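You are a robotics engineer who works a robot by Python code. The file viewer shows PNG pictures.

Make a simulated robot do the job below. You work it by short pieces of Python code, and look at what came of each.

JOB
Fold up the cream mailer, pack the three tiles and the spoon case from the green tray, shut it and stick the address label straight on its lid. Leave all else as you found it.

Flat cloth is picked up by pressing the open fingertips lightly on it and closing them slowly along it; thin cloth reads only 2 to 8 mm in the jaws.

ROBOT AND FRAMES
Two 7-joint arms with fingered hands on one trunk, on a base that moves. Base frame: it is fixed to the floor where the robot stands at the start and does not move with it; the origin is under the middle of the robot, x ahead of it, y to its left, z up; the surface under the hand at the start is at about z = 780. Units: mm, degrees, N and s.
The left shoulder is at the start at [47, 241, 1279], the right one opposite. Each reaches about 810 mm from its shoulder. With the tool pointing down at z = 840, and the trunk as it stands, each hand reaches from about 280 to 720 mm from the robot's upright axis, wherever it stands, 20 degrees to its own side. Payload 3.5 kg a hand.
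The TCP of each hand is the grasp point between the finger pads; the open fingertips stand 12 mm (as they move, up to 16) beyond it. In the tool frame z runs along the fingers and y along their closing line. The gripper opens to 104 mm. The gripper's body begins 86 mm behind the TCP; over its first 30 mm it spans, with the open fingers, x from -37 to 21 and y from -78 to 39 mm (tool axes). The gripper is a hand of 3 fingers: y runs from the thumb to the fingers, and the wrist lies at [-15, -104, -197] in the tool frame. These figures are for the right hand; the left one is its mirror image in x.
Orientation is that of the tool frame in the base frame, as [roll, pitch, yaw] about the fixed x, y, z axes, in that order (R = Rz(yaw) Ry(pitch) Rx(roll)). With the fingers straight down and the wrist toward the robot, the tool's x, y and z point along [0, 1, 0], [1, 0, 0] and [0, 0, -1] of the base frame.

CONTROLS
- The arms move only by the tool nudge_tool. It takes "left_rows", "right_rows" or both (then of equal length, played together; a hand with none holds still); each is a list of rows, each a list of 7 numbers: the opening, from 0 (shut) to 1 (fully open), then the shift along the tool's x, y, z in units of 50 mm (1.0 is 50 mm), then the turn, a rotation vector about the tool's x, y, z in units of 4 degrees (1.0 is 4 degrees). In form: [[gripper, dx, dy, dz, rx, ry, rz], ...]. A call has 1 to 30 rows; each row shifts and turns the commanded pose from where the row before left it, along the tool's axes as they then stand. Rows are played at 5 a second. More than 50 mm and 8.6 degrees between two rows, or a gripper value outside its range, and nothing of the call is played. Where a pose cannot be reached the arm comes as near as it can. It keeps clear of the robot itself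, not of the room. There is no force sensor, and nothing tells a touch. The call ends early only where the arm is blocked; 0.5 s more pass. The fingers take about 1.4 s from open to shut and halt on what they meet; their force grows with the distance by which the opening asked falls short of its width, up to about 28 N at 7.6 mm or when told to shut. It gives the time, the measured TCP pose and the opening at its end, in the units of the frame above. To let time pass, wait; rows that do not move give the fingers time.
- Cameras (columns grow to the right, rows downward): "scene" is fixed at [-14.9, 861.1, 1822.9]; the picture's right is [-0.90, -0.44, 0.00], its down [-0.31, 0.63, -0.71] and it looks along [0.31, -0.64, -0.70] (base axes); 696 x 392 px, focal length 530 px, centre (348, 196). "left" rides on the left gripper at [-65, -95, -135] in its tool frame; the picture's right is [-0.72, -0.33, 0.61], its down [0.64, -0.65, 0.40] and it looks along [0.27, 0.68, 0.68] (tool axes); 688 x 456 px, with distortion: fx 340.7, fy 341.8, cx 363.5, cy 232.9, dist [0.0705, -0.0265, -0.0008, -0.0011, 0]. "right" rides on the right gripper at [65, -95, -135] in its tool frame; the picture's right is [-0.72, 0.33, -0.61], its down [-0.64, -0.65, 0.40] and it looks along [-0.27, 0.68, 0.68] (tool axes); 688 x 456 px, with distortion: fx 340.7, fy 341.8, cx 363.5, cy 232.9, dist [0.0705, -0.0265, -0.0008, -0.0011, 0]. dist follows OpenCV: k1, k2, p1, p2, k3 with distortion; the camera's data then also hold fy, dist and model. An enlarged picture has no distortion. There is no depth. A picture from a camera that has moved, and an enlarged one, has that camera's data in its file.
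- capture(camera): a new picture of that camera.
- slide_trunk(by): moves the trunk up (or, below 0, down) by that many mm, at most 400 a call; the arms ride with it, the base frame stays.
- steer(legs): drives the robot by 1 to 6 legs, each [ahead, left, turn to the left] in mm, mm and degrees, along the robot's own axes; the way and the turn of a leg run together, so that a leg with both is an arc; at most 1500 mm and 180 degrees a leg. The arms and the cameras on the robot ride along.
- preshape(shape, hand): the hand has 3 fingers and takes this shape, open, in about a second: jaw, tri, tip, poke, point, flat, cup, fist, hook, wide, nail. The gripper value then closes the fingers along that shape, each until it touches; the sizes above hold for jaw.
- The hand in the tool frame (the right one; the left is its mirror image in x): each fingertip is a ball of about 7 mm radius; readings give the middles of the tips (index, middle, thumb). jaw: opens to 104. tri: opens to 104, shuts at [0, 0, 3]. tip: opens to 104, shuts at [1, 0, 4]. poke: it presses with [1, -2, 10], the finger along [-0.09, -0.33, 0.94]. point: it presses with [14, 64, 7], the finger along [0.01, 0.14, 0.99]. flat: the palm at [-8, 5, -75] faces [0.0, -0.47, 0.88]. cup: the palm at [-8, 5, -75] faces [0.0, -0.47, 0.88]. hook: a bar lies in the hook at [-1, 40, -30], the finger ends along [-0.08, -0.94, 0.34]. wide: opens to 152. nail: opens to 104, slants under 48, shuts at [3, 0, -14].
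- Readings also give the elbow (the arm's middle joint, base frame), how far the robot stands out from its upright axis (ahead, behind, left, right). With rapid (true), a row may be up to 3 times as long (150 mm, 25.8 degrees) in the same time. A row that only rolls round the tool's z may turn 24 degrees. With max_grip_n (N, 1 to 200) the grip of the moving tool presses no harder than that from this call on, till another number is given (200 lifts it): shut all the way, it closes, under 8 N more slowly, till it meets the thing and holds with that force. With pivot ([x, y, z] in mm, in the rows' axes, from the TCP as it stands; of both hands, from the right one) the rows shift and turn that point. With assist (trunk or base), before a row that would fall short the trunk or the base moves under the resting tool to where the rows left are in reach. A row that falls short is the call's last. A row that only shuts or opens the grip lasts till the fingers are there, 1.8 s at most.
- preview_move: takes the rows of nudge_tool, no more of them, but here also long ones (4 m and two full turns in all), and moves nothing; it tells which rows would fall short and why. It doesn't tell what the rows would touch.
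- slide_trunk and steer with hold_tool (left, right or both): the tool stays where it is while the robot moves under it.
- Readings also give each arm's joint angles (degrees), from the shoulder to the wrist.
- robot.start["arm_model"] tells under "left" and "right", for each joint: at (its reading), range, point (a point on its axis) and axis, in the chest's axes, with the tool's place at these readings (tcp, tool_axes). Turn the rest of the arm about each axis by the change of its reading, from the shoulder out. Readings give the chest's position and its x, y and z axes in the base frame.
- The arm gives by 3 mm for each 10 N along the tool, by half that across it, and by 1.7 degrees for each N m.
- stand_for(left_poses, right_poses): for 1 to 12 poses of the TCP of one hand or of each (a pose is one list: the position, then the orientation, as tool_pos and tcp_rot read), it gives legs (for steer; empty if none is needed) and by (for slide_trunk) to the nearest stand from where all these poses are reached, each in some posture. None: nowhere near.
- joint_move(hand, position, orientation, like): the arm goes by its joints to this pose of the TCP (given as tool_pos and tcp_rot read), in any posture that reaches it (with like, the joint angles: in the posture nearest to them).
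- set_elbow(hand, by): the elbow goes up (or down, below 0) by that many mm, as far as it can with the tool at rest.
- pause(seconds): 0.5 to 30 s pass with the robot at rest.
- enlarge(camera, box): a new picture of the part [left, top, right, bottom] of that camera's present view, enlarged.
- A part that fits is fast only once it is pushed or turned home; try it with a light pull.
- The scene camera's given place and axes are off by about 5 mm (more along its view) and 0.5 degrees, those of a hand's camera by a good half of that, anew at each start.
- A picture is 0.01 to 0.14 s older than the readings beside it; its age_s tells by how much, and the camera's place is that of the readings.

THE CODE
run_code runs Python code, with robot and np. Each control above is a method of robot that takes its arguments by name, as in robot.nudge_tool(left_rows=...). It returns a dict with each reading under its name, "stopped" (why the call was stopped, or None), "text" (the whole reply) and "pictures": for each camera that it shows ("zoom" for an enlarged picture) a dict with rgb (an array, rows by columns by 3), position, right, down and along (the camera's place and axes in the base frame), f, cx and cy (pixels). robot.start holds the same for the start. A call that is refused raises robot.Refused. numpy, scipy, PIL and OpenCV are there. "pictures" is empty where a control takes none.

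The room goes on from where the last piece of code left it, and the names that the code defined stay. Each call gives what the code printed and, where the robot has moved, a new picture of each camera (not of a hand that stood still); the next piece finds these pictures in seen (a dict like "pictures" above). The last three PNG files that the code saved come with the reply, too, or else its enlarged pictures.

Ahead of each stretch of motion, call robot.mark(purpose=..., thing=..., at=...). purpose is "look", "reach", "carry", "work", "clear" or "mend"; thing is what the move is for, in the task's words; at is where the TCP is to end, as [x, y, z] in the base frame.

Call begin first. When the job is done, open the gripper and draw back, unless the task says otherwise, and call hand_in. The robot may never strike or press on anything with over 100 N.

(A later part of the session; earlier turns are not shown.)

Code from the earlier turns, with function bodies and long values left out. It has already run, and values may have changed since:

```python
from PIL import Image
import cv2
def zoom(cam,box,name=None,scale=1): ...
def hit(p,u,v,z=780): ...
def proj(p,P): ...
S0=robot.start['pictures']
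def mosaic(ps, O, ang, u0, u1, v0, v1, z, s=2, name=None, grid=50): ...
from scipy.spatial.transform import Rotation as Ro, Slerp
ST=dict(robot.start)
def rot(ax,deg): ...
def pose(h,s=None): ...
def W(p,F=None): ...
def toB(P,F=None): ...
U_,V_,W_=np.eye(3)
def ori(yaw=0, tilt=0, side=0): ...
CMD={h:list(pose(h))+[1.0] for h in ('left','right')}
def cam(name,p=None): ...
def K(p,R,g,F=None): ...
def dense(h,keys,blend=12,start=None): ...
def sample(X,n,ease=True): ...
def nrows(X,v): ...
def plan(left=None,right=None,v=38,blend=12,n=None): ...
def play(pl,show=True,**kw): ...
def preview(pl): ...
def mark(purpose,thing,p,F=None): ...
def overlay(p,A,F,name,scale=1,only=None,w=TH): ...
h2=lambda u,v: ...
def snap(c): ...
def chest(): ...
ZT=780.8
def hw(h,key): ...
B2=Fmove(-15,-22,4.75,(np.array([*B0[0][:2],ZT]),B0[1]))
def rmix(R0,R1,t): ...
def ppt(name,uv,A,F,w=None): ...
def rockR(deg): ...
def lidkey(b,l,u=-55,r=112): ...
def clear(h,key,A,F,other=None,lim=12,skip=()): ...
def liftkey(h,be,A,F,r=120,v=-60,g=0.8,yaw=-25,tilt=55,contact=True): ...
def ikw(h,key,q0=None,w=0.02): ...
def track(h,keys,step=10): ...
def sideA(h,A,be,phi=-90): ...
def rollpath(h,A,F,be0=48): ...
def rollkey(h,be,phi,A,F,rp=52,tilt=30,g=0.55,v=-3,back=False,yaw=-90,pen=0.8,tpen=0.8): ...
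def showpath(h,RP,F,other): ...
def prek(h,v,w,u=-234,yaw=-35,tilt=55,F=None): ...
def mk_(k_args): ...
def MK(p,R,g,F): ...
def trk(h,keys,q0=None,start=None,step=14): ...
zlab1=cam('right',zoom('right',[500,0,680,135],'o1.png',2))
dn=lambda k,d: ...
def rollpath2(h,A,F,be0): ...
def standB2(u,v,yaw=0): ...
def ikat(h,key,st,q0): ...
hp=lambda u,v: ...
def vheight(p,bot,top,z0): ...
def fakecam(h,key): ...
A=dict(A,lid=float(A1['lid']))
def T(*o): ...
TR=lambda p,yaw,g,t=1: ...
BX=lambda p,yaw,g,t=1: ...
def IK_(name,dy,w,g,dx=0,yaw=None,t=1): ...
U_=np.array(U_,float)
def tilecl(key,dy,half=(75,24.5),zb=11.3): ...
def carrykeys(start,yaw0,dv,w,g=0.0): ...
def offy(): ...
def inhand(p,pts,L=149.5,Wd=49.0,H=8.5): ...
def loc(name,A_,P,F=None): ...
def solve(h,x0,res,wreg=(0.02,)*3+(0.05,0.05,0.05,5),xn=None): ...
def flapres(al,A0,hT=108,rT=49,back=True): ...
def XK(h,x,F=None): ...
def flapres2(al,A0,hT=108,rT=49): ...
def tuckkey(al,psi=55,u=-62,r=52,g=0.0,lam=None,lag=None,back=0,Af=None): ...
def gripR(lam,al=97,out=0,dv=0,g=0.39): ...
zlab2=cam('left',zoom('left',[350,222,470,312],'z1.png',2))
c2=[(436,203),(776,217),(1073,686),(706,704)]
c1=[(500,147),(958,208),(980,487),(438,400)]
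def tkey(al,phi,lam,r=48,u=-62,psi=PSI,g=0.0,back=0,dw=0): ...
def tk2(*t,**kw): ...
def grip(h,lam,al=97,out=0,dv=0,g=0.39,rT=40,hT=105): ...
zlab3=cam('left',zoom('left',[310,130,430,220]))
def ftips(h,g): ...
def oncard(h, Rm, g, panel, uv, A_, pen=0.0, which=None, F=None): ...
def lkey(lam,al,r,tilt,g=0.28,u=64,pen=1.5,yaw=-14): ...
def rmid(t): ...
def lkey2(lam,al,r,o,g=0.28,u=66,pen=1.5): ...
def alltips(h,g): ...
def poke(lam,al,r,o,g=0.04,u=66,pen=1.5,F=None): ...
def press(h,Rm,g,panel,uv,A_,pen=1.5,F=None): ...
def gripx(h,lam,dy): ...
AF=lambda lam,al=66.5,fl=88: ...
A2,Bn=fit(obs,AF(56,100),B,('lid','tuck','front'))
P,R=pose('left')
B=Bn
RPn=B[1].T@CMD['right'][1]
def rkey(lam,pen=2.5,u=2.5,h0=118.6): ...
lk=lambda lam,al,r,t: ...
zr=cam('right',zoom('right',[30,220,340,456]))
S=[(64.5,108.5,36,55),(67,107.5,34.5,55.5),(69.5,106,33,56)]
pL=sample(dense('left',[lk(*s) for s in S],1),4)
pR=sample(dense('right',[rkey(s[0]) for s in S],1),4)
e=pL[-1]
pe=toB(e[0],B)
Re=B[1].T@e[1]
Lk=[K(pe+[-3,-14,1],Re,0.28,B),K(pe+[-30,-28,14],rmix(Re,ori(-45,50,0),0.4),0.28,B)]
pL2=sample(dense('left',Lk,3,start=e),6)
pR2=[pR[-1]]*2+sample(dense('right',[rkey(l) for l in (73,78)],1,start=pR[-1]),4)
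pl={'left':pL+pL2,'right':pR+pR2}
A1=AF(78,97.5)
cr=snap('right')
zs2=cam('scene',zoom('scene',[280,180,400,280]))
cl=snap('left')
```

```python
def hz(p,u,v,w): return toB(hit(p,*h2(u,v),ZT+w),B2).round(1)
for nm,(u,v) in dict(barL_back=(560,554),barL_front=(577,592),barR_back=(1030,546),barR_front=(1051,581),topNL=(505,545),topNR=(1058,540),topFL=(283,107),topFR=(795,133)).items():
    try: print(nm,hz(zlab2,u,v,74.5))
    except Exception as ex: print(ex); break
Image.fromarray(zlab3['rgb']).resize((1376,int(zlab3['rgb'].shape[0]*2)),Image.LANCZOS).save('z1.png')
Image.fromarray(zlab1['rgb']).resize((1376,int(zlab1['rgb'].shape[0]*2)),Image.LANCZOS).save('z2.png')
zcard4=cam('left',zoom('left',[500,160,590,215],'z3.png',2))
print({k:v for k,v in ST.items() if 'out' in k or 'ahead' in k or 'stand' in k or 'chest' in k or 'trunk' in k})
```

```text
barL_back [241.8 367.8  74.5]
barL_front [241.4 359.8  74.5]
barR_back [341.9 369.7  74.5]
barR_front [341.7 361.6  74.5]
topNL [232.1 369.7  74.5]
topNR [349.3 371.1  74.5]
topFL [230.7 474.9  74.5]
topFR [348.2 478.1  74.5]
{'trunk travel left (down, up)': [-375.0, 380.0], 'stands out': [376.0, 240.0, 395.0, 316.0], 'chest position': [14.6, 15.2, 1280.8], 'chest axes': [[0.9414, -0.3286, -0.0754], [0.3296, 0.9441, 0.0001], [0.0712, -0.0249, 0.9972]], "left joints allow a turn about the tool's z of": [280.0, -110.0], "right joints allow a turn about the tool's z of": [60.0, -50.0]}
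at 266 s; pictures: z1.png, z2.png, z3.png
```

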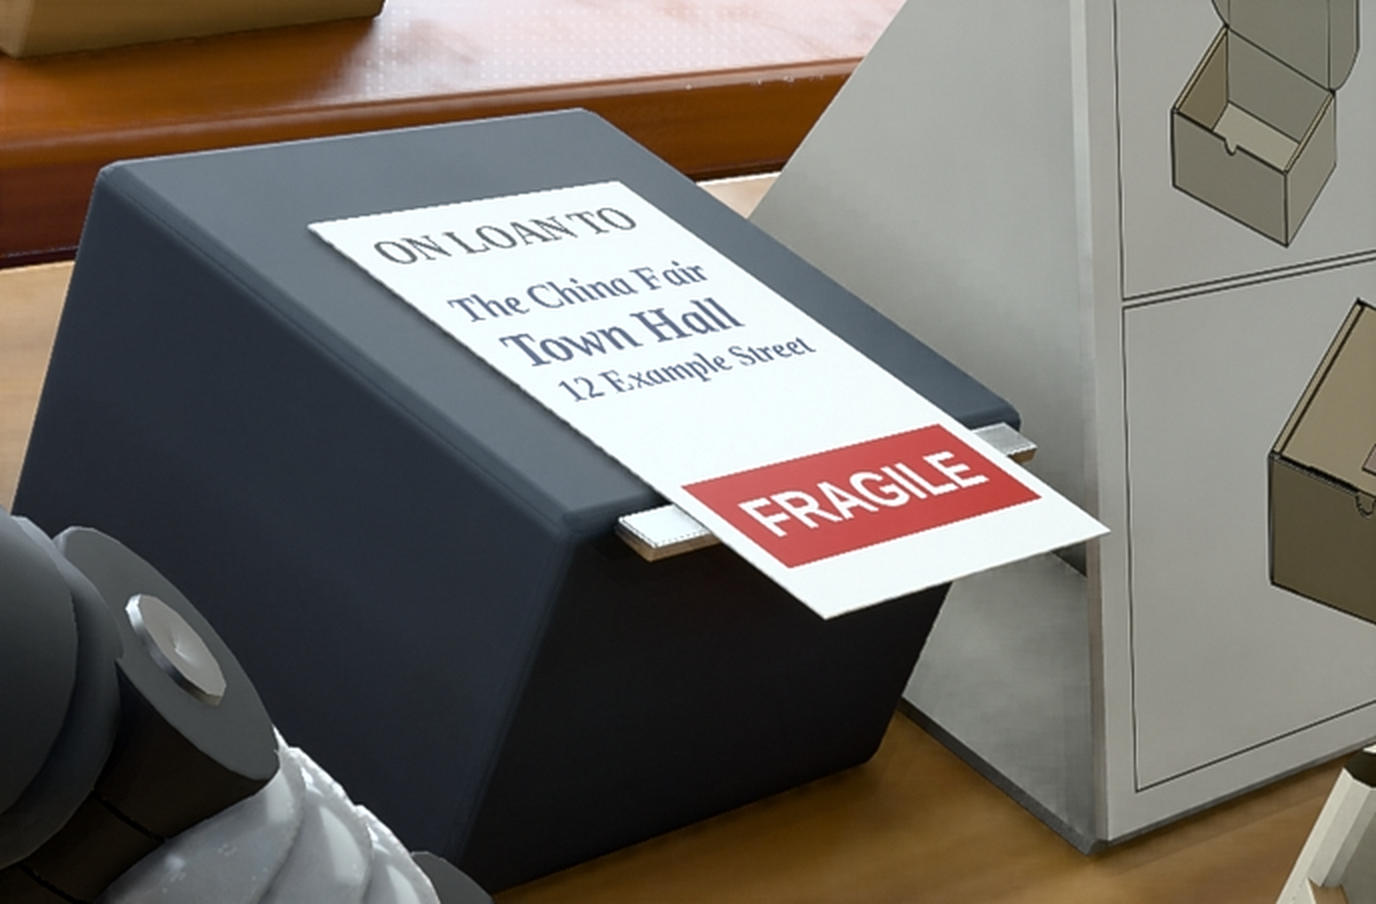

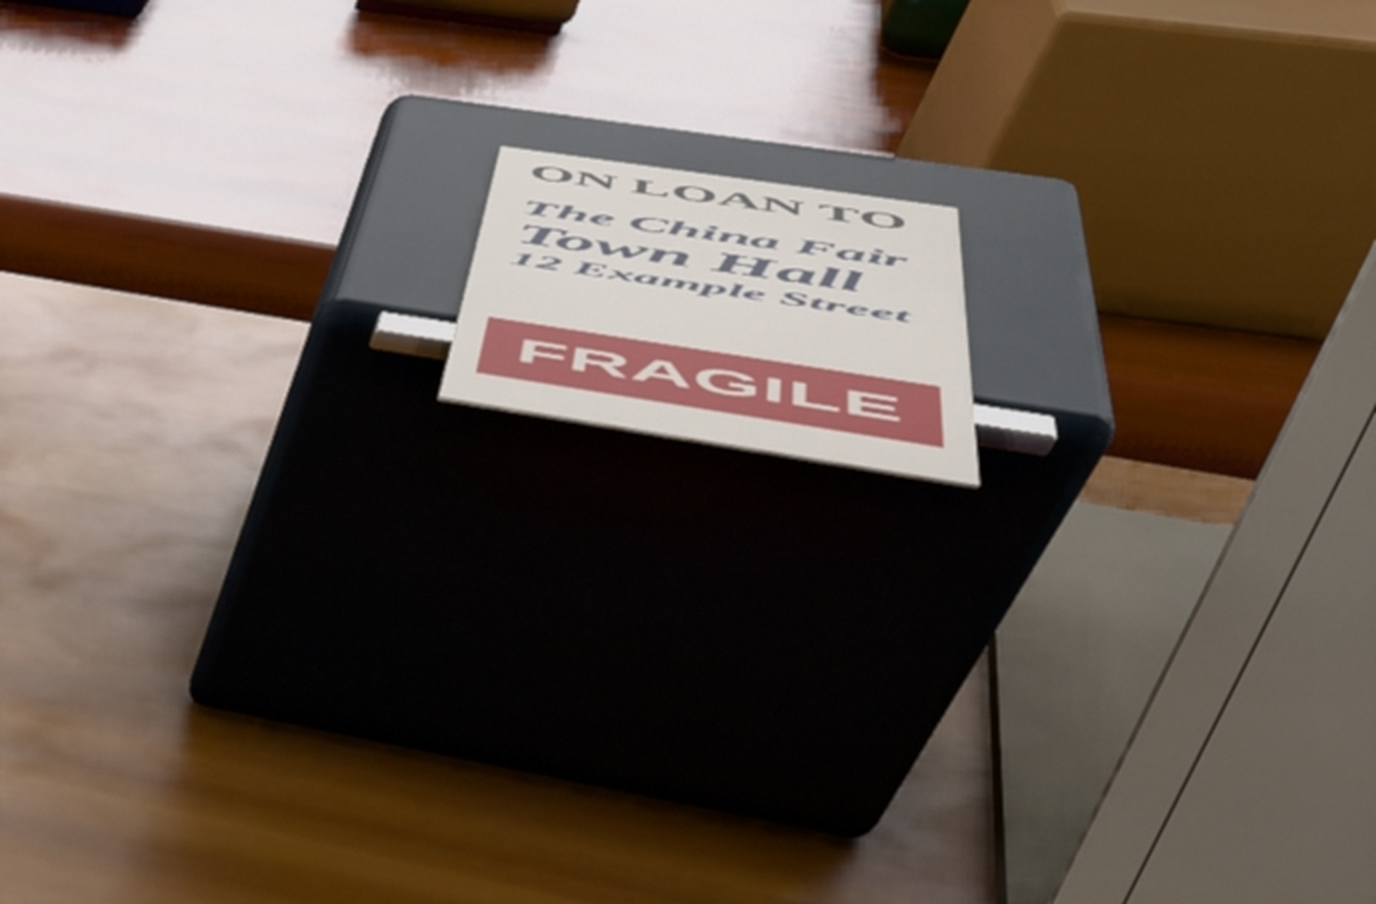

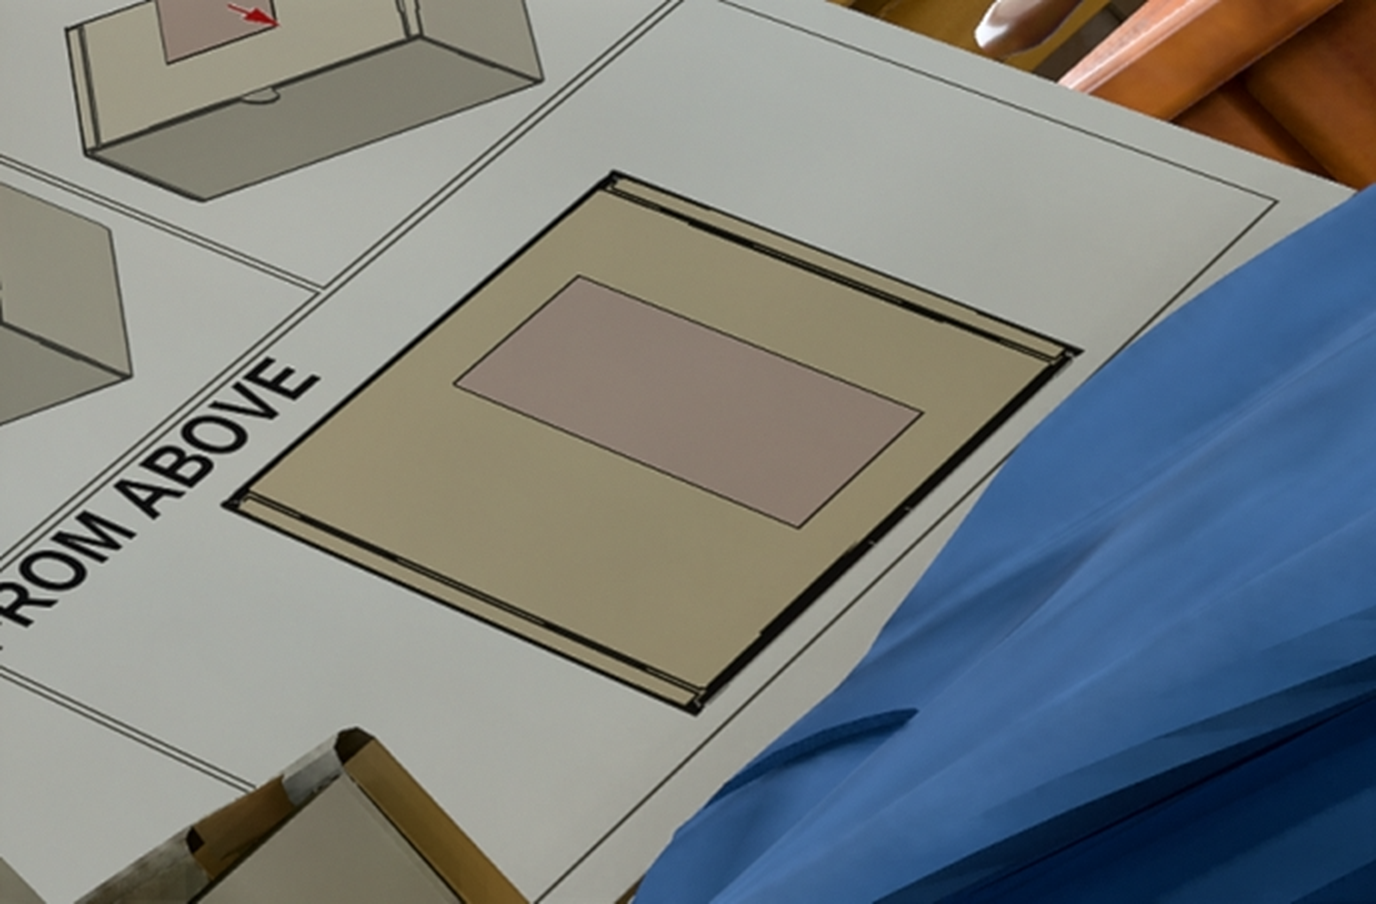

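```python
Hh=cv2.getPerspectiveTransform(np.float32([(222,506),(612,171),(1083,351),(696,714)]),np.float32([(-119,80.5),(119,80.5),(119,-80.5),(-119,-80.5)]))
print(cv2.perspectiveTransform(np.float32([[(454,385),(579,276),(923,412),(799,528)]]),Hh).round(1))
c3=[(306,224),(620,181),(1111,531),(825,617)]
LC=np.array([T((zlab1,*a),(zlab2,*b),(zlab3,*c))[0] for a,b,c in zip(c1,c2,c3)]); print(LC,[T((zlab1,*a),(zlab2,*b),(zlab3,*c))[1] for a,b,c in zip(c1,c2,c3)])
print('bar top front L',T((zlab1,372,332),(zlab2,576,591),(zlab3,651,546)),'bottom',T((zlab1,371,348),(zlab2,574,601),(zlab3,648,561)),'R',T((zlab1,1057,436),(zlab2,1051,580),(zlab3,1036,447)))
SUP=np.array([[1,0,0],[0,0,1],[0,-1,0.]])   # columns x=+u, y=-w, z=+v
print(np.linalg.det(SUP))
def sup(p,psi=0,yaw=0): return rot(W_,yaw)@rot(U_,-p)@rot(W_,psi)@SUP
def rpy(R): return Ro.from_matrix(R).as_euler('xyz',degrees=True)
def P6(k): return [float(x) for x in k[0]]+[float(x) for x in rpy(k[1])]
for h,psi in (('right',0),('right',20),('left',0),('left',-20)):
    kp=K((292,345,75),sup(18,psi,1),0.2,B2); kq=K((22,-48,105),sup(26,psi),0,B)
    r=robot.stand_for(**{h+'_poses':[P6(kp),P6(kq)]}); print(h,psi,r['text'][:300])
```

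```text
[[[-17.8  58.6]
  [ 59.4  58.7]
  [ 59.4 -58.7]
  [-18.  -59. ]]]
[[251.7 448.6  75.3]
 [327.5 449.2  75.6]
 [329.6 335.9  75.4]
 [253.7 334.7  75.1]] [[0.3, 1.2, 1.1], [0.6, 1.5, 1.2], [0.8, 1.4, 0.9], [0.5, 1.1, 0.7]]
bar top front L (array([240.9, 358.9,  74.2]), [0.3, 1.0, 0.8]) bottom (array([241.6, 358.9,  71.7]), [0.3, 1.1, 0.9]) R (array([340.5, 360.1,  74.6]), [0.5, 1.2, 1.0])
1.0
right 0 legs: [[0.0, 0.0, 15.0]]
by: -100.0
right 20 legs: [[0.0, 0.0, 30.0]]
by: 0.0
left 0 legs: [[75.0, -225.0, 0.0]]
by: 0.0
left -20 legs: [[75.0, -150.0, 0.0]]
by: 0.0
at 266 s; pictures: scene
```

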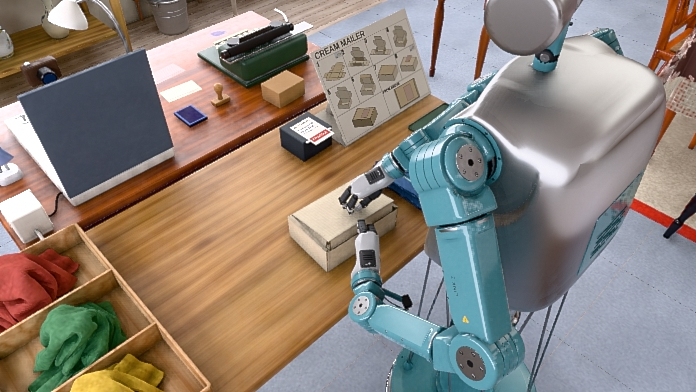

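```python
cur=ST['robot x, y, heading']; print(toB(np.array([cur[0],cur[1],ZT]),B2).round())
c_,C_=chest(); Rz=rot(W_,cur[2]); crel=Rz.T@(c_-np.array([cur[0],cur[1],0])); Crel=Rz.T@C_; print(crel.round())
def multi(h,k,st,seeds):
    out=[]
    for s in seeds:
        q,e,a=ikat(h,k,st,s); out.append((round(e+3*a,1),q))
    return out
qR=np.array(ST['right_joint angles'])
def trkat(h,keys,st,q0,start,step=16):
    X=dense(h,keys,6,start=start); q=np.array(q0,float); Q=[]
    for k in sample(X,max(2,len(X)//step),False):
        q,e,a=ikat(h,k,st,q); Q.append(list(q)+[e,a])
    return np.array(Q)
for du,dv,yaw in [(0,0,20),(0,0,30),(-100,0,0),(-100,0,15),(-60,10,20)]:
  for psi in (0,15):
    st=standB2(258+du,-302+dv,yaw)
    kp=K((292,345,75),sup(18,psi,1),0.2,B2); kq=K((21,-48,105),sup(26,psi),0,B); k0=K((285,260,130),sup(22,psi,1),0.2,B2)
    Q=trkat('right',[k0,kp],st,qR,tuple(CMD['right'])); Q2=trkat('right',[k0,kq],st,Q[-1][:7],kp)
    print((du,dv,yaw),psi,'pick',Q[-1].round(),'maxerr',Q[:,7].max().round(),'| place',Q2[-1].round(),Q2[:,7].max().round())
```

```text
[ 259. -298.    0.]
[  23.   -2. 1281.]
(0, 0, 20) 0 pick [  83.   24. -128.   77.   41.  -48.  -70.    0.    0.] maxerr 0.0 | place [  77.   -7. -118.   98.   50.  -89.  -39.    0.    0.] 0.0
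(0, 0, 20) 15 pick [  87.   29. -136.   82.   30.  -33.  -68.    0.    0.] maxerr 0.0 | place [  79.   -1. -122.  109.   38.  -82.  -41.    0.    0.] 0.0
(0, 0, 30) 0 pick [  80.   41. -122.   89.   32.  -55.  -67.    0.    0.] maxerr 0.0 | place [  71.    4. -112.  105.   44.  -98.  -36.    0.    0.] 0.0
(0, 0, 30) 15 pick [  82.   48. -127.   93.   22.  -40.  -70.    0.    0.] maxerr 0.0 | place [  71.   11. -115.  116.   32.  -92.  -41.    0.    0.] 0.0
(-100, 0, 0) 0 pick [  88.    3. -146.   59.   58.  -27.  -82.    0.    0.] maxerr 0.0 | place [  89.  -15. -131.  107.   51.  -75.  -38.    0.    0.] 0.0
(-100, 0, 0) 15 pick [  88.    9. -146.   62.   50.  -12.  -87.    0.    0.] maxerr 0.0 | place [  82.   -1. -127.  116.   32.  -75.  -50.    0.    0.] 0.0
(-100, 0, 15) 0 pick [  86.   31. -132.   81.   36.  -41.  -72.    0.    0.] maxerr 0.0 | place [  77.    4. -121.  116.   41.  -92.  -36.    0.    0.] 0.0
(-100, 0, 15) 15 pick [  89.   36. -138.   83.   24.  -25.  -72.    0.    0.] maxerr 0.0 | place [  77.   12. -126.  125.   27.  -85.  -42.    0.    0.] 0.0
(-60, 10, 20) 0 pick [  84.   34. -128.   86.   33.  -49.  -69.    0.    0.] maxerr 0.0 | place [  73.    2. -117.  112.   43.  -96.  -35.    0.    0.] 0.0
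(-60, 10, 20) 15 pick [  86.   41. -133.   89.   22.  -33.  -70.    0.    0.] maxerr 0.0 | place [  73.   10. -121.  122.   29.  -90.  -41.    0.    0.] 0.0
at 266 s; pictures: none, as the robot has not moved
```

```python
for yaw in (0,10):
  for psi,p in ((0,18),(15,18),(15,8),(25,12)):
    st=standB2(259,-298,yaw)
    kp=K((292,345,75),sup(p,psi,1),0.2,B2); kq=K((21,-48,105),sup(26,psi),0,B); k0=K((285,260,130),sup(22,psi,1),0.2,B2)
    Q=trkat('right',[k0,kp],st,qR,tuple(CMD['right'])); Q2=trkat('right',[k0,kq],st,Q[-1][:7],kp)
    print(yaw,psi,p,'pick',Q[-1].round(),'maxerr',Q[:,7].max().round(),'| place',Q2[-1].round(),Q2[:,7].max().round())
    if yaw==0:
        up=K((30,-20,140),rmix(RPn,sup(22,psi),0.15),0.1,B)
        preview(plan(right=[up,k0,kp,k0,kq],n=28,blend=0))
```

```text
0 0 18 pick [  79.   -9. -134.   42.   65.  -36.  -96.    0.    0.] maxerr 0.0 | place [  70.  -22. -116.   84.   45.  -87.  -57.    0.    0.] 0.0
28 every row is in reach
right fingertips at the last pose, as now bent (base frame): [[345.0, 26.0, 875.0], [351.0, 42.0, 875.0], [354.0, 28.0, 893.0]]
0 15 18 pick [  85.   -5. -146.   52.   67.  -17.  -96.    0.    0.] maxerr 0.0 | place [  85.  -21. -127.   97.   45.  -68.  -49.    0.    0.] 0.0
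28 every row is in reach
right fingertips at the last pose, as now bent (base frame): [[346.0, 27.0, 875.0], [349.0, 44.0, 877.0], [354.0, 28.0, 894.0]]
0 15 8 pick [  81.   -3. -143.   55.   26.  -24.  -63.    0.    0.] maxerr 0.0 | place [  87.  -22. -128.   97.   46.  -67.  -48.    0.    0.] 0.0
28 every row is in reach
right fingertips at the last pose, as now bent (base frame): [[346.0, 27.0, 875.0], [349.0, 44.0, 877.0], [355.0, 28.0, 894.0]]
0 25 12 pick [  83.    1. -144.   55.   25.  -11.  -68.    0.    0.] maxerr 0.0 | place [  89.  -18. -132.  103.   37.  -59.  -46.    0.    0.] 0.0
28 every row is in reach
right fingertips at the last pose, as now bent (base frame): [[348.0, 28.0, 874.0], [348.0, 44.0, 877.0], [355.0, 29.0, 893.0]]
10 0 18 pick [  84.    7. -132.   63.   51.  -42.  -78.    0.    0.] maxerr 0.0 | place [  81.  -19. -123.   91.   55.  -82.  -43.    0.    0.] 0.0
10 15 18 pick [  89.   10. -144.   69.   40.  -24.  -70.    0.    0.] maxerr 0.0 | place [  86.  -14. -128.  103.   44.  -72.  -41.    0.    0.] 0.0
10 15 8 pick [  83.   13. -138.   71.   17.  -35.  -58.    0.    0.] maxerr 0.0 | place [  86.  -14. -128.  103.   44.  -72.  -41.    0.    0.] 0.0
10 25 12 pick [  86.   17. -140.   71.   11.  -21.  -58.    0.    0.] maxerr 0.0 | place [  88.  -10. -131.  109.   34.  -66.  -41.    0.    0.] 0.0
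at 266 s; pictures: scene
```

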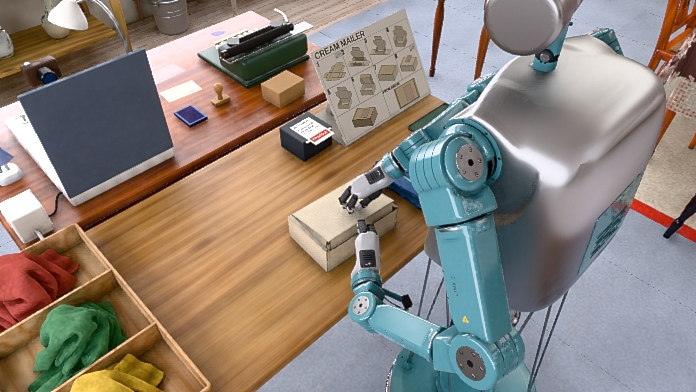

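```python
pR=sample(dense('right',[rkey(l) for l in (82,86,89.3)],1),5)
mark('work','lid of the mailer',toB(pR[-1][0],B),B)
play({'right':pR})
A1=AF(91,90)
cr=snap('right'); zs2=cam('scene',zoom('scene',[280,180,400,280])); cl=snap('left')
overlay(cr,A1,B,'o1.png',2,only=['front','lid'],w=0); overlay(zs2,A1,B,'o2.png',2,only=['front','lid'],w=0); overlay(cl,A1,B,'o3.png',2,only=['tuck','front'],w=0)
```

```text
left B [ -32.  -120.1   97.2] err [0.6 0.6 0.6] rerr [ 0.1 -0.   0.1] w 30.3 q [-40, 15, 6, 109, 133, -47, -125] tips [[-5.9, 21.2, 3.8], [10.7, 22.3, 4.5], [0.4, -22.7, 2.8]]
right B [  3.8 -39.3  90.2] err [-1.2  1.  -1. ] rerr [-0.   0.  -0.1] w 4.5 q [50, 10, -93, 101, 7, -51, 31] tips [[5.7, 8.9, 3.8], [-10.8, 9.0, 4.7], [-1.1, -9.8, 3.0]]
t 267.2 chest [ 166. -348.  500.]
at 267 s; pictures: scene, right, o1.png, o2.png, o3.png
```

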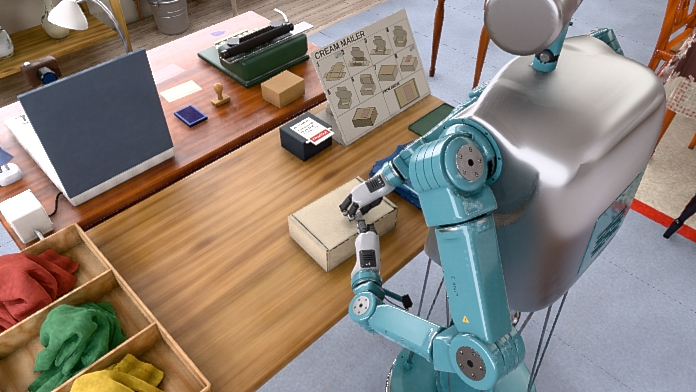

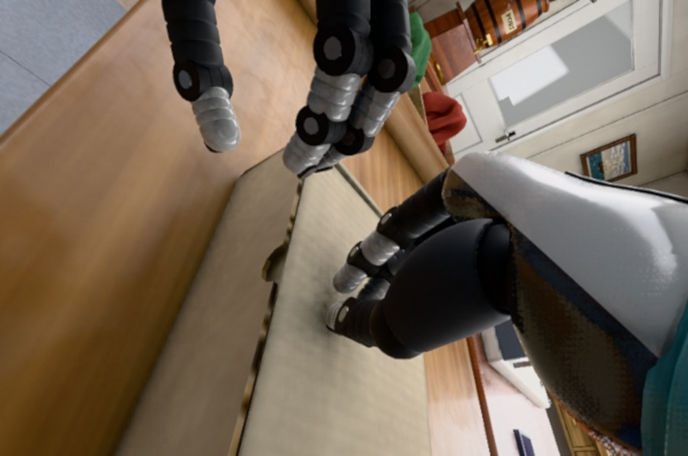

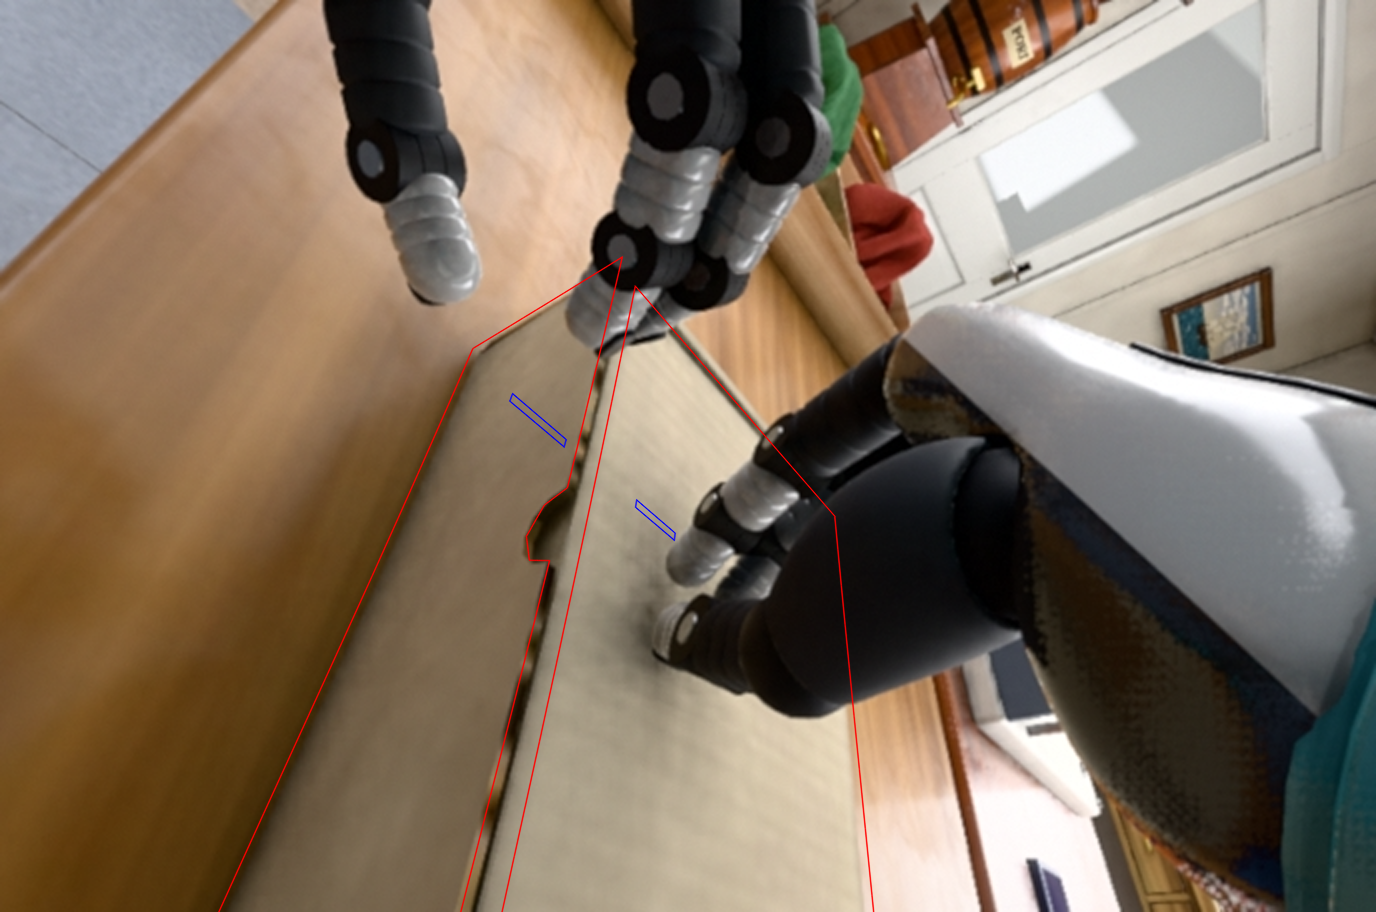

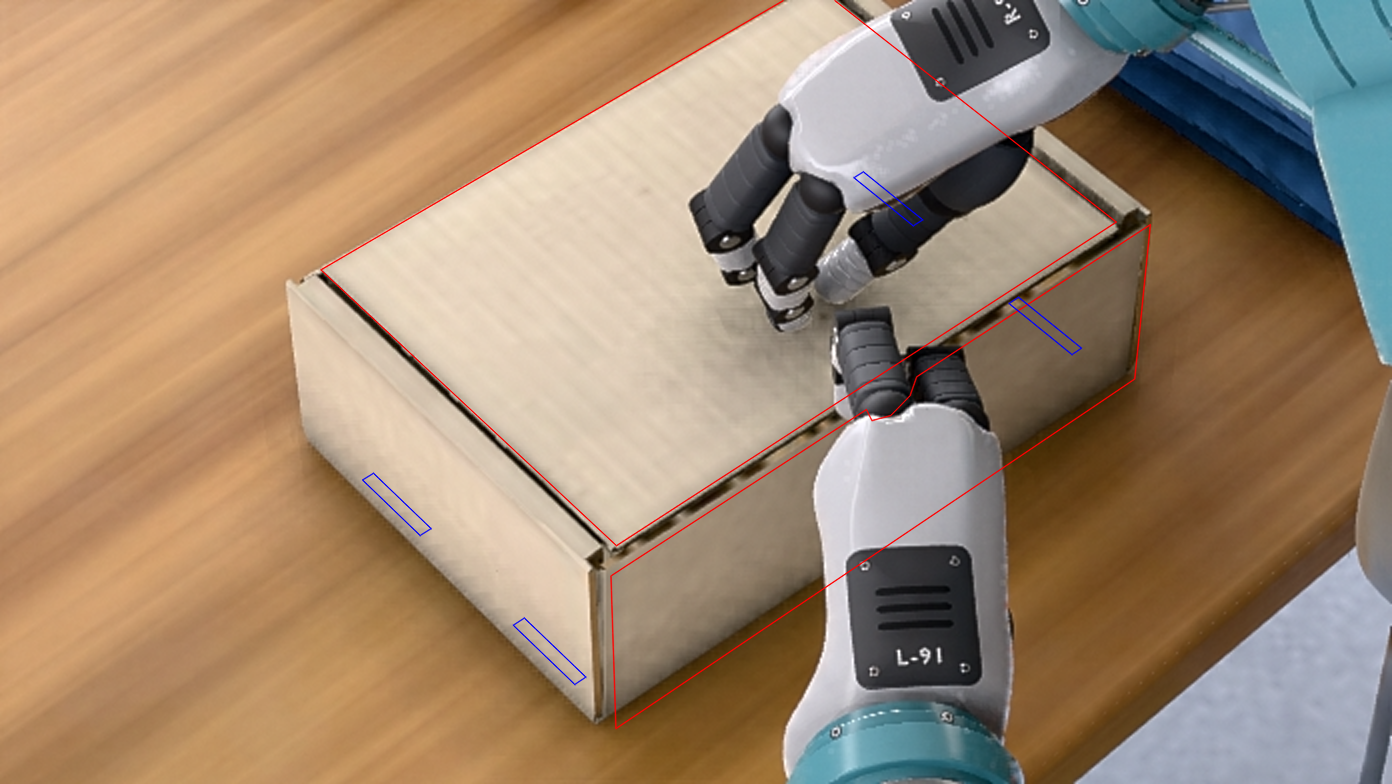

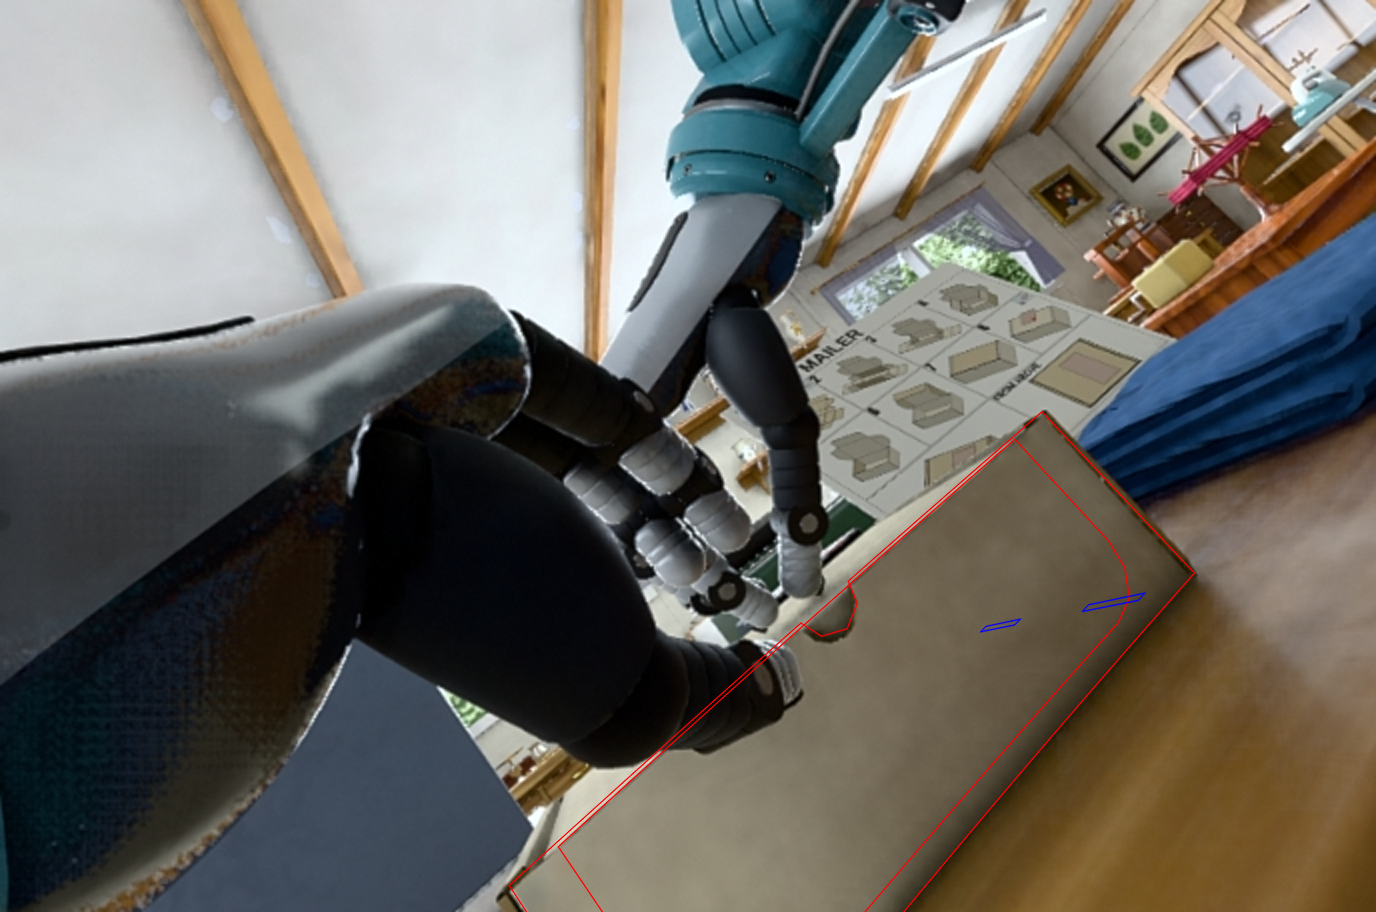

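```python
zq=cam('scene',zoom('scene',[260,110,420,280]))
for nm,(u,v),ws in [('shirt far-left',(832,295),(10,25,40)),('shirt far-left top',(862,238),(25,40)),('shirt collar',(965,163),(25,40)),('shirt far-right',(1040,142),(25,40)),('card foot',(722,167),(0,)),('card right',(985,0),(0,)),('disp near-left foot',(532,236),(0,)),('disp near-right foot',(660,160),(0,))]:
    print(nm,[hz(zq,u,v,w).tolist() for w in ws])
mosaic([S0] if isinstance(S0,dict) and 'rgb' in S0 else [S0['scene']],B2[0],-19.1,180,640,-100,500,ZT+35,2,'o1.png',50)
```

```text
shirt far-left [[326.1, 188.4, 10.0], [313.7, 177.2, 25.0], [301.3, 166.0, 40.0]]
shirt far-left top [[366.6, 201.3, 25.0], [353.5, 189.8, 40.0]]
shirt collar [[470.4, 205.7, 25.0], [455.7, 194.0, 40.0]]
shirt far-right [[522.8, 185.4, 25.0], [507.3, 174.0, 40.0]]
card foot [[374.7, 337.1, 0.0]]
card right [[647.3, 340.3, 0.0]]
disp near-left foot [[236.1, 373.2, 0.0]]
disp near-right foot [[350.0, 371.8, 0.0]]
at 267 s; pictures: o1.png
```

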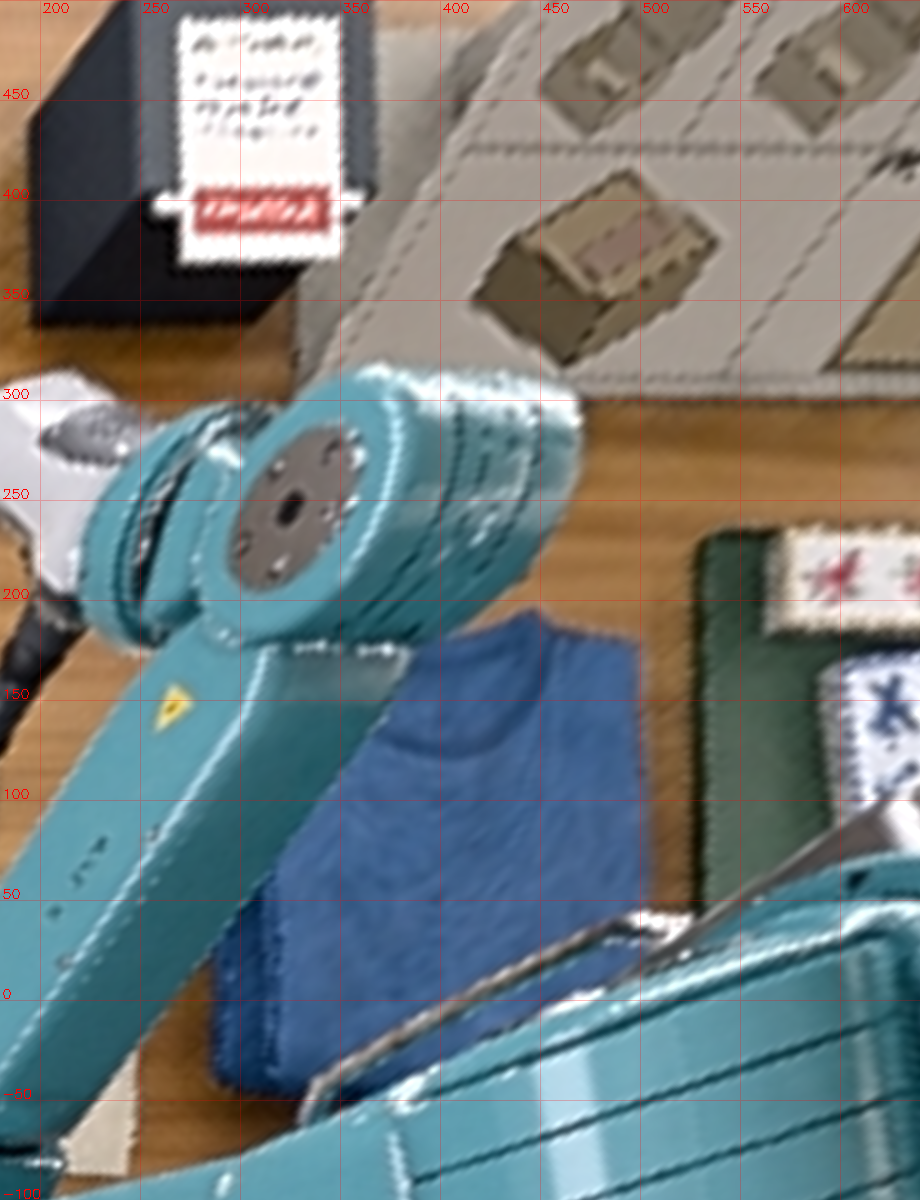

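```python
def bdist(t,lo,hi): return np.linalg.norm(np.maximum(0,np.maximum(np.array(lo)-t,t-np.array(hi))),axis=1)
def clear2(h,key,other=None,lim=15,top=79.8):
    N,P,r=hw(h,key); t=toB(P,B2); D={'BOX':bdist(toB(P,B),(-119,-80,0),(119,80,top)),'DISP':bdist(t,(229,367,0),(351,479,75)),'BAR':bdist(t,(241,359.4,71.5),(342,368,74.5)),
      'SHIRT':bdist(t,(305,-60,0),(520,205,46)),'CARD':bdist(t,(372,332,0),(700,480,420)),'TABLE':bdist(t,(-900,-93,-30),(1000,520,0))}
    if other is not None:
        N2,P2,r2=hw('left' if h=='right' else 'right',other); D['HAND']=(np.linalg.norm(P[:,None]-P2,axis=-1)-r2).min(1)
    out=[(round(float((d-r)[N==p].min())),p+'-'+n) for n,d in D.items() for p in dict.fromkeys(N) if (d-r)[N==p].min()<lim]
    return ' '.join(f'{b}:{a}' for a,b in sorted(out))
LF=(W((291.65,335.3,75.1),B2),B2[1]@rot(W_,0.8))   # label frame: middle of the near edge
PS=10
def labkey(d,g,dz=0,p=4,du=0): 
    R=sup(p,PS); return K(np.array([du,d,dz])-R@np.array([-1.2,-0.4,3.4]),R,g,LF)
kpre=labkey(-28,0.22,2,p=7); kin=labkey(12.5,0.22)
Rr=B2[1].T@CMD['right'][1]; Rs=B2[1].T@kpre[1]; p0=toB(CMD['right'][0],B2); print(p0.round(),np.degrees(Ro.from_matrix(Rr.T@Rs).magnitude()))
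Rk=[K(p0+[2,3,22],Rr,0.04,B2),K((175,110,160),rmix(Rr,Rs,0.33),0.22,B2),K((265,235,135),rmix(Rr,Rs,0.78),0.22,B2),labkey(-52,0.22,12,p=11),kpre]
XR=dense('right',Rk,10); pR=sample(XR,nrows(XR,32))
for b in pR+[kin]: print(toB(b[0],B2).round(),round(b[2],2),clear2('right',b,CMD['left'],lim=30))
preview({'right':pR+[kin]})
print(trk('right',Rk+[kin])[::5].round())
```

```text
[122.  43.  91.] 130.40319261815333
[123.  44.  99.] 0.04 ttip-BOX:6 ftip-BOX:8 thumb-BOX:14 fing-BOX:15 fing-HAND:30
[126.  49. 114.] 0.05 ttip-BOX:22 ftip-BOX:24 thumb-BOX:30
[134.  58. 122.] 0.07 
[141.  67. 129.] 0.1 
[149.  77. 136.] 0.13 
[156.  86. 142.] 0.15 
[163.  95. 149.] 0.18 
[171. 105. 156.] 0.21 
[179. 116. 159.] 0.22 
[189. 129. 156.] 0.22 
[199. 143. 153.] 0.22 
[208. 156. 151.] 0.22 
[218. 170. 148.] 0.22 
[228. 183. 145.] 0.22 
[237. 197. 143.] 0.22 
[247. 210. 140.] 0.22 
[257. 224. 137.] 0.22 
[266. 236. 133.] 0.22 
[273. 247. 122.] 0.22 fing-BOX:28
[280. 258. 111.] 0.22 palm-BOX:23 fing-BOX:27
[286. 268. 100.] 0.22 fing-SHIRT:23 palm-BOX:27 palm-SHIRT:30
[293. 280.  89.] 0.22 fing-SHIRT:15 palm-SHIRT:16
[294. 297.  80.] 0.22 palm-SHIRT:6 fing-SHIRT:10 fing-TABLE:29
[294. 304.  77.] 0.22 palm-SHIRT:7 fing-SHIRT:11 fing-TABLE:25
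[293. 345.  75.] 0.22 ftip-DISP:11 ftip-BAR:12 ttip-BAR:15 fing-DISP:18 ttip-DISP:19 fing-BAR:20 fing-TABLE:20 thumb-BAR:24 thumb-DISP:29
25 every row is in reach
right fingertips at the last pose, as now bent (base frame): [[592.0, -224.0, 845.0], [595.0, -207.0, 845.0], [593.0, -217.0, 864.0]]
[[  51.   10.  -93.  103.    9.  -52.   31.    0.    0.]
 [  60.   10.  -96.  105.   18.  -56.   22.    0.    0.]
 [  69.    9.  -99.  105.   26.  -57.   11.    0.    0.]
 [  77.    8. -103.  105.   33.  -59.    1.    0.    0.]
 [  82.    8. -108.  102.   37.  -57.  -11.    0.    0.]
 [  86.    7. -113.   99.   38.  -55.  -22.    0.    0.]
 [  89.    6. -119.   96.   38.  -53.  -32.    0.    0.]
 [  91.    5. -125.   92.   36.  -50.  -41.    0.    0.]
 [  90.    3. -132.   87.   32.  -47.  -49.    0.    0.]
 [  88.    1. -138.   79.   28.  -43.  -57.    0.    0.]
 [  80.   -3. -141.   59.   23.  -35.  -59.    0.    0.]]
at 267 s; pictures: scene
```

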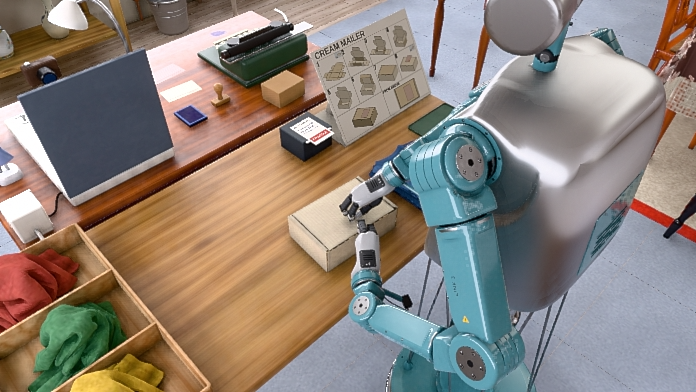

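```python
kpre=labkey(-19,0.22,3,p=12); kin=labkey(12.5,0.22,p=6)
Rs=B2[1].T@labkey(-45,0.22,22,p=18)[1]
Rk=[K(p0+[2,3,22],Rr,0.04,B2),K((175,110,160),rmix(Rr,Rs,0.36),0.22,B2),K((262,235,140),rmix(Rr,Rs,0.84),0.22,B2),labkey(-45,0.22,22,p=18),kpre]
XR=dense('right',Rk,10); pR=sample(XR,nrows(XR,33))
for b in pR[-7:]+[kin]: print(toB(b[0],B2).round(),round(b[2],2),clear2('right',b,CMD['left'],lim=30))
r=preview({'right':pR+[kin]})
assert 'every row is in reach' in r['text']
mark('reach','address label',toB(kpre[0],B2),B2)
play({'right':pR})
def drawlab(p,F,name,scale=2,extra=()):
    im=cv2.resize(p['rgb'],None,fx=scale,fy=scale,interpolation=cv2.INTER_CUBIC)
    for FF,col in [(F,(0,255,0))]+list(extra):
        pts=np.array([W(q,FF) for q in [(-38,0,0),(38,0,0),(38,113.7,0),(-38,113.7,0),(-38,0,0)]])
        for a,b in zip(pts[:-1],pts[1:]):
            uv=(proj(p,a+np.outer(np.linspace(0,1,12),b-a))+0.5)*scale-0.5
            for c,d in zip(uv[:-1],uv[1:]):
                if max(abs(c).max(),abs(d).max())<4000: cv2.line(im,tuple((c*16).astype(int)),tuple((d*16).astype(int)),col,1,cv2.LINE_AA,4)
    Image.fromarray(im).save(name)
cr=snap('right'); drawlab(cr,LF,'o1.png'); zs2=cam('scene',zoom('scene',[280,165,410,280])); overlay(zs2,AF(90.5,90),B,'o2.png',2,only=['front','lid'],w=0)
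cl=snap('left'); overlay(cl,AF(90.5,90),B,'o3.png',2,only=['lid','front'],w=0)
```

```text
[254. 223. 142.] 0.22 
[263. 237. 138.] 0.22 
[273. 254. 125.] 0.22 
[284. 271. 111.] 0.22 
[293. 289.  97.] 0.22 fing-SHIRT:28
[294. 307.  83.] 0.22 palm-SHIRT:20 fing-SHIRT:23
[294. 313.  78.] 0.22 palm-SHIRT:18 fing-SHIRT:22 fing-TABLE:30
[293. 345.  75.] 0.22 ftip-BAR:12 ftip-DISP:12 ttip-BAR:14 ttip-DISP:18 fing-DISP:19 fing-BAR:20 fing-TABLE:22 thumb-BAR:23 thumb-DISP:28
24 every row is in reach
right fingertips at the last pose, as now bent (base frame): [[592.0, -224.0, 845.0], [594.0, -207.0, 846.0], [593.0, -217.0, 864.0]]
left B [ -32.  -120.1   97.2] err [0.6 0.6 0.6] rerr [ 0.1 -0.   0.1] w 30.3 q [-40, 15, 6, 109, 133, -47, -125] tips [[-5.9, 21.2, 3.8], [10.7, 22.3, 4.5], [0.4, -22.7, 2.8]]
right B [157.2 241.1  77.1] err [-0.2 -0.  -1.3] rerr [ 0.1 -0.   0. ] w 22.7 q [75, 7, -118, 65, 29, -41, -86] tips [[6.1, 17.7, 4.5], [-11.2, 17.6, 4.4], [-0.1, -19.4, 2.5]]
t 272.3 chest [ 166. -347.  500.]
at 272 s; pictures: scene, right, o1.png, o2.png, o3.png
```

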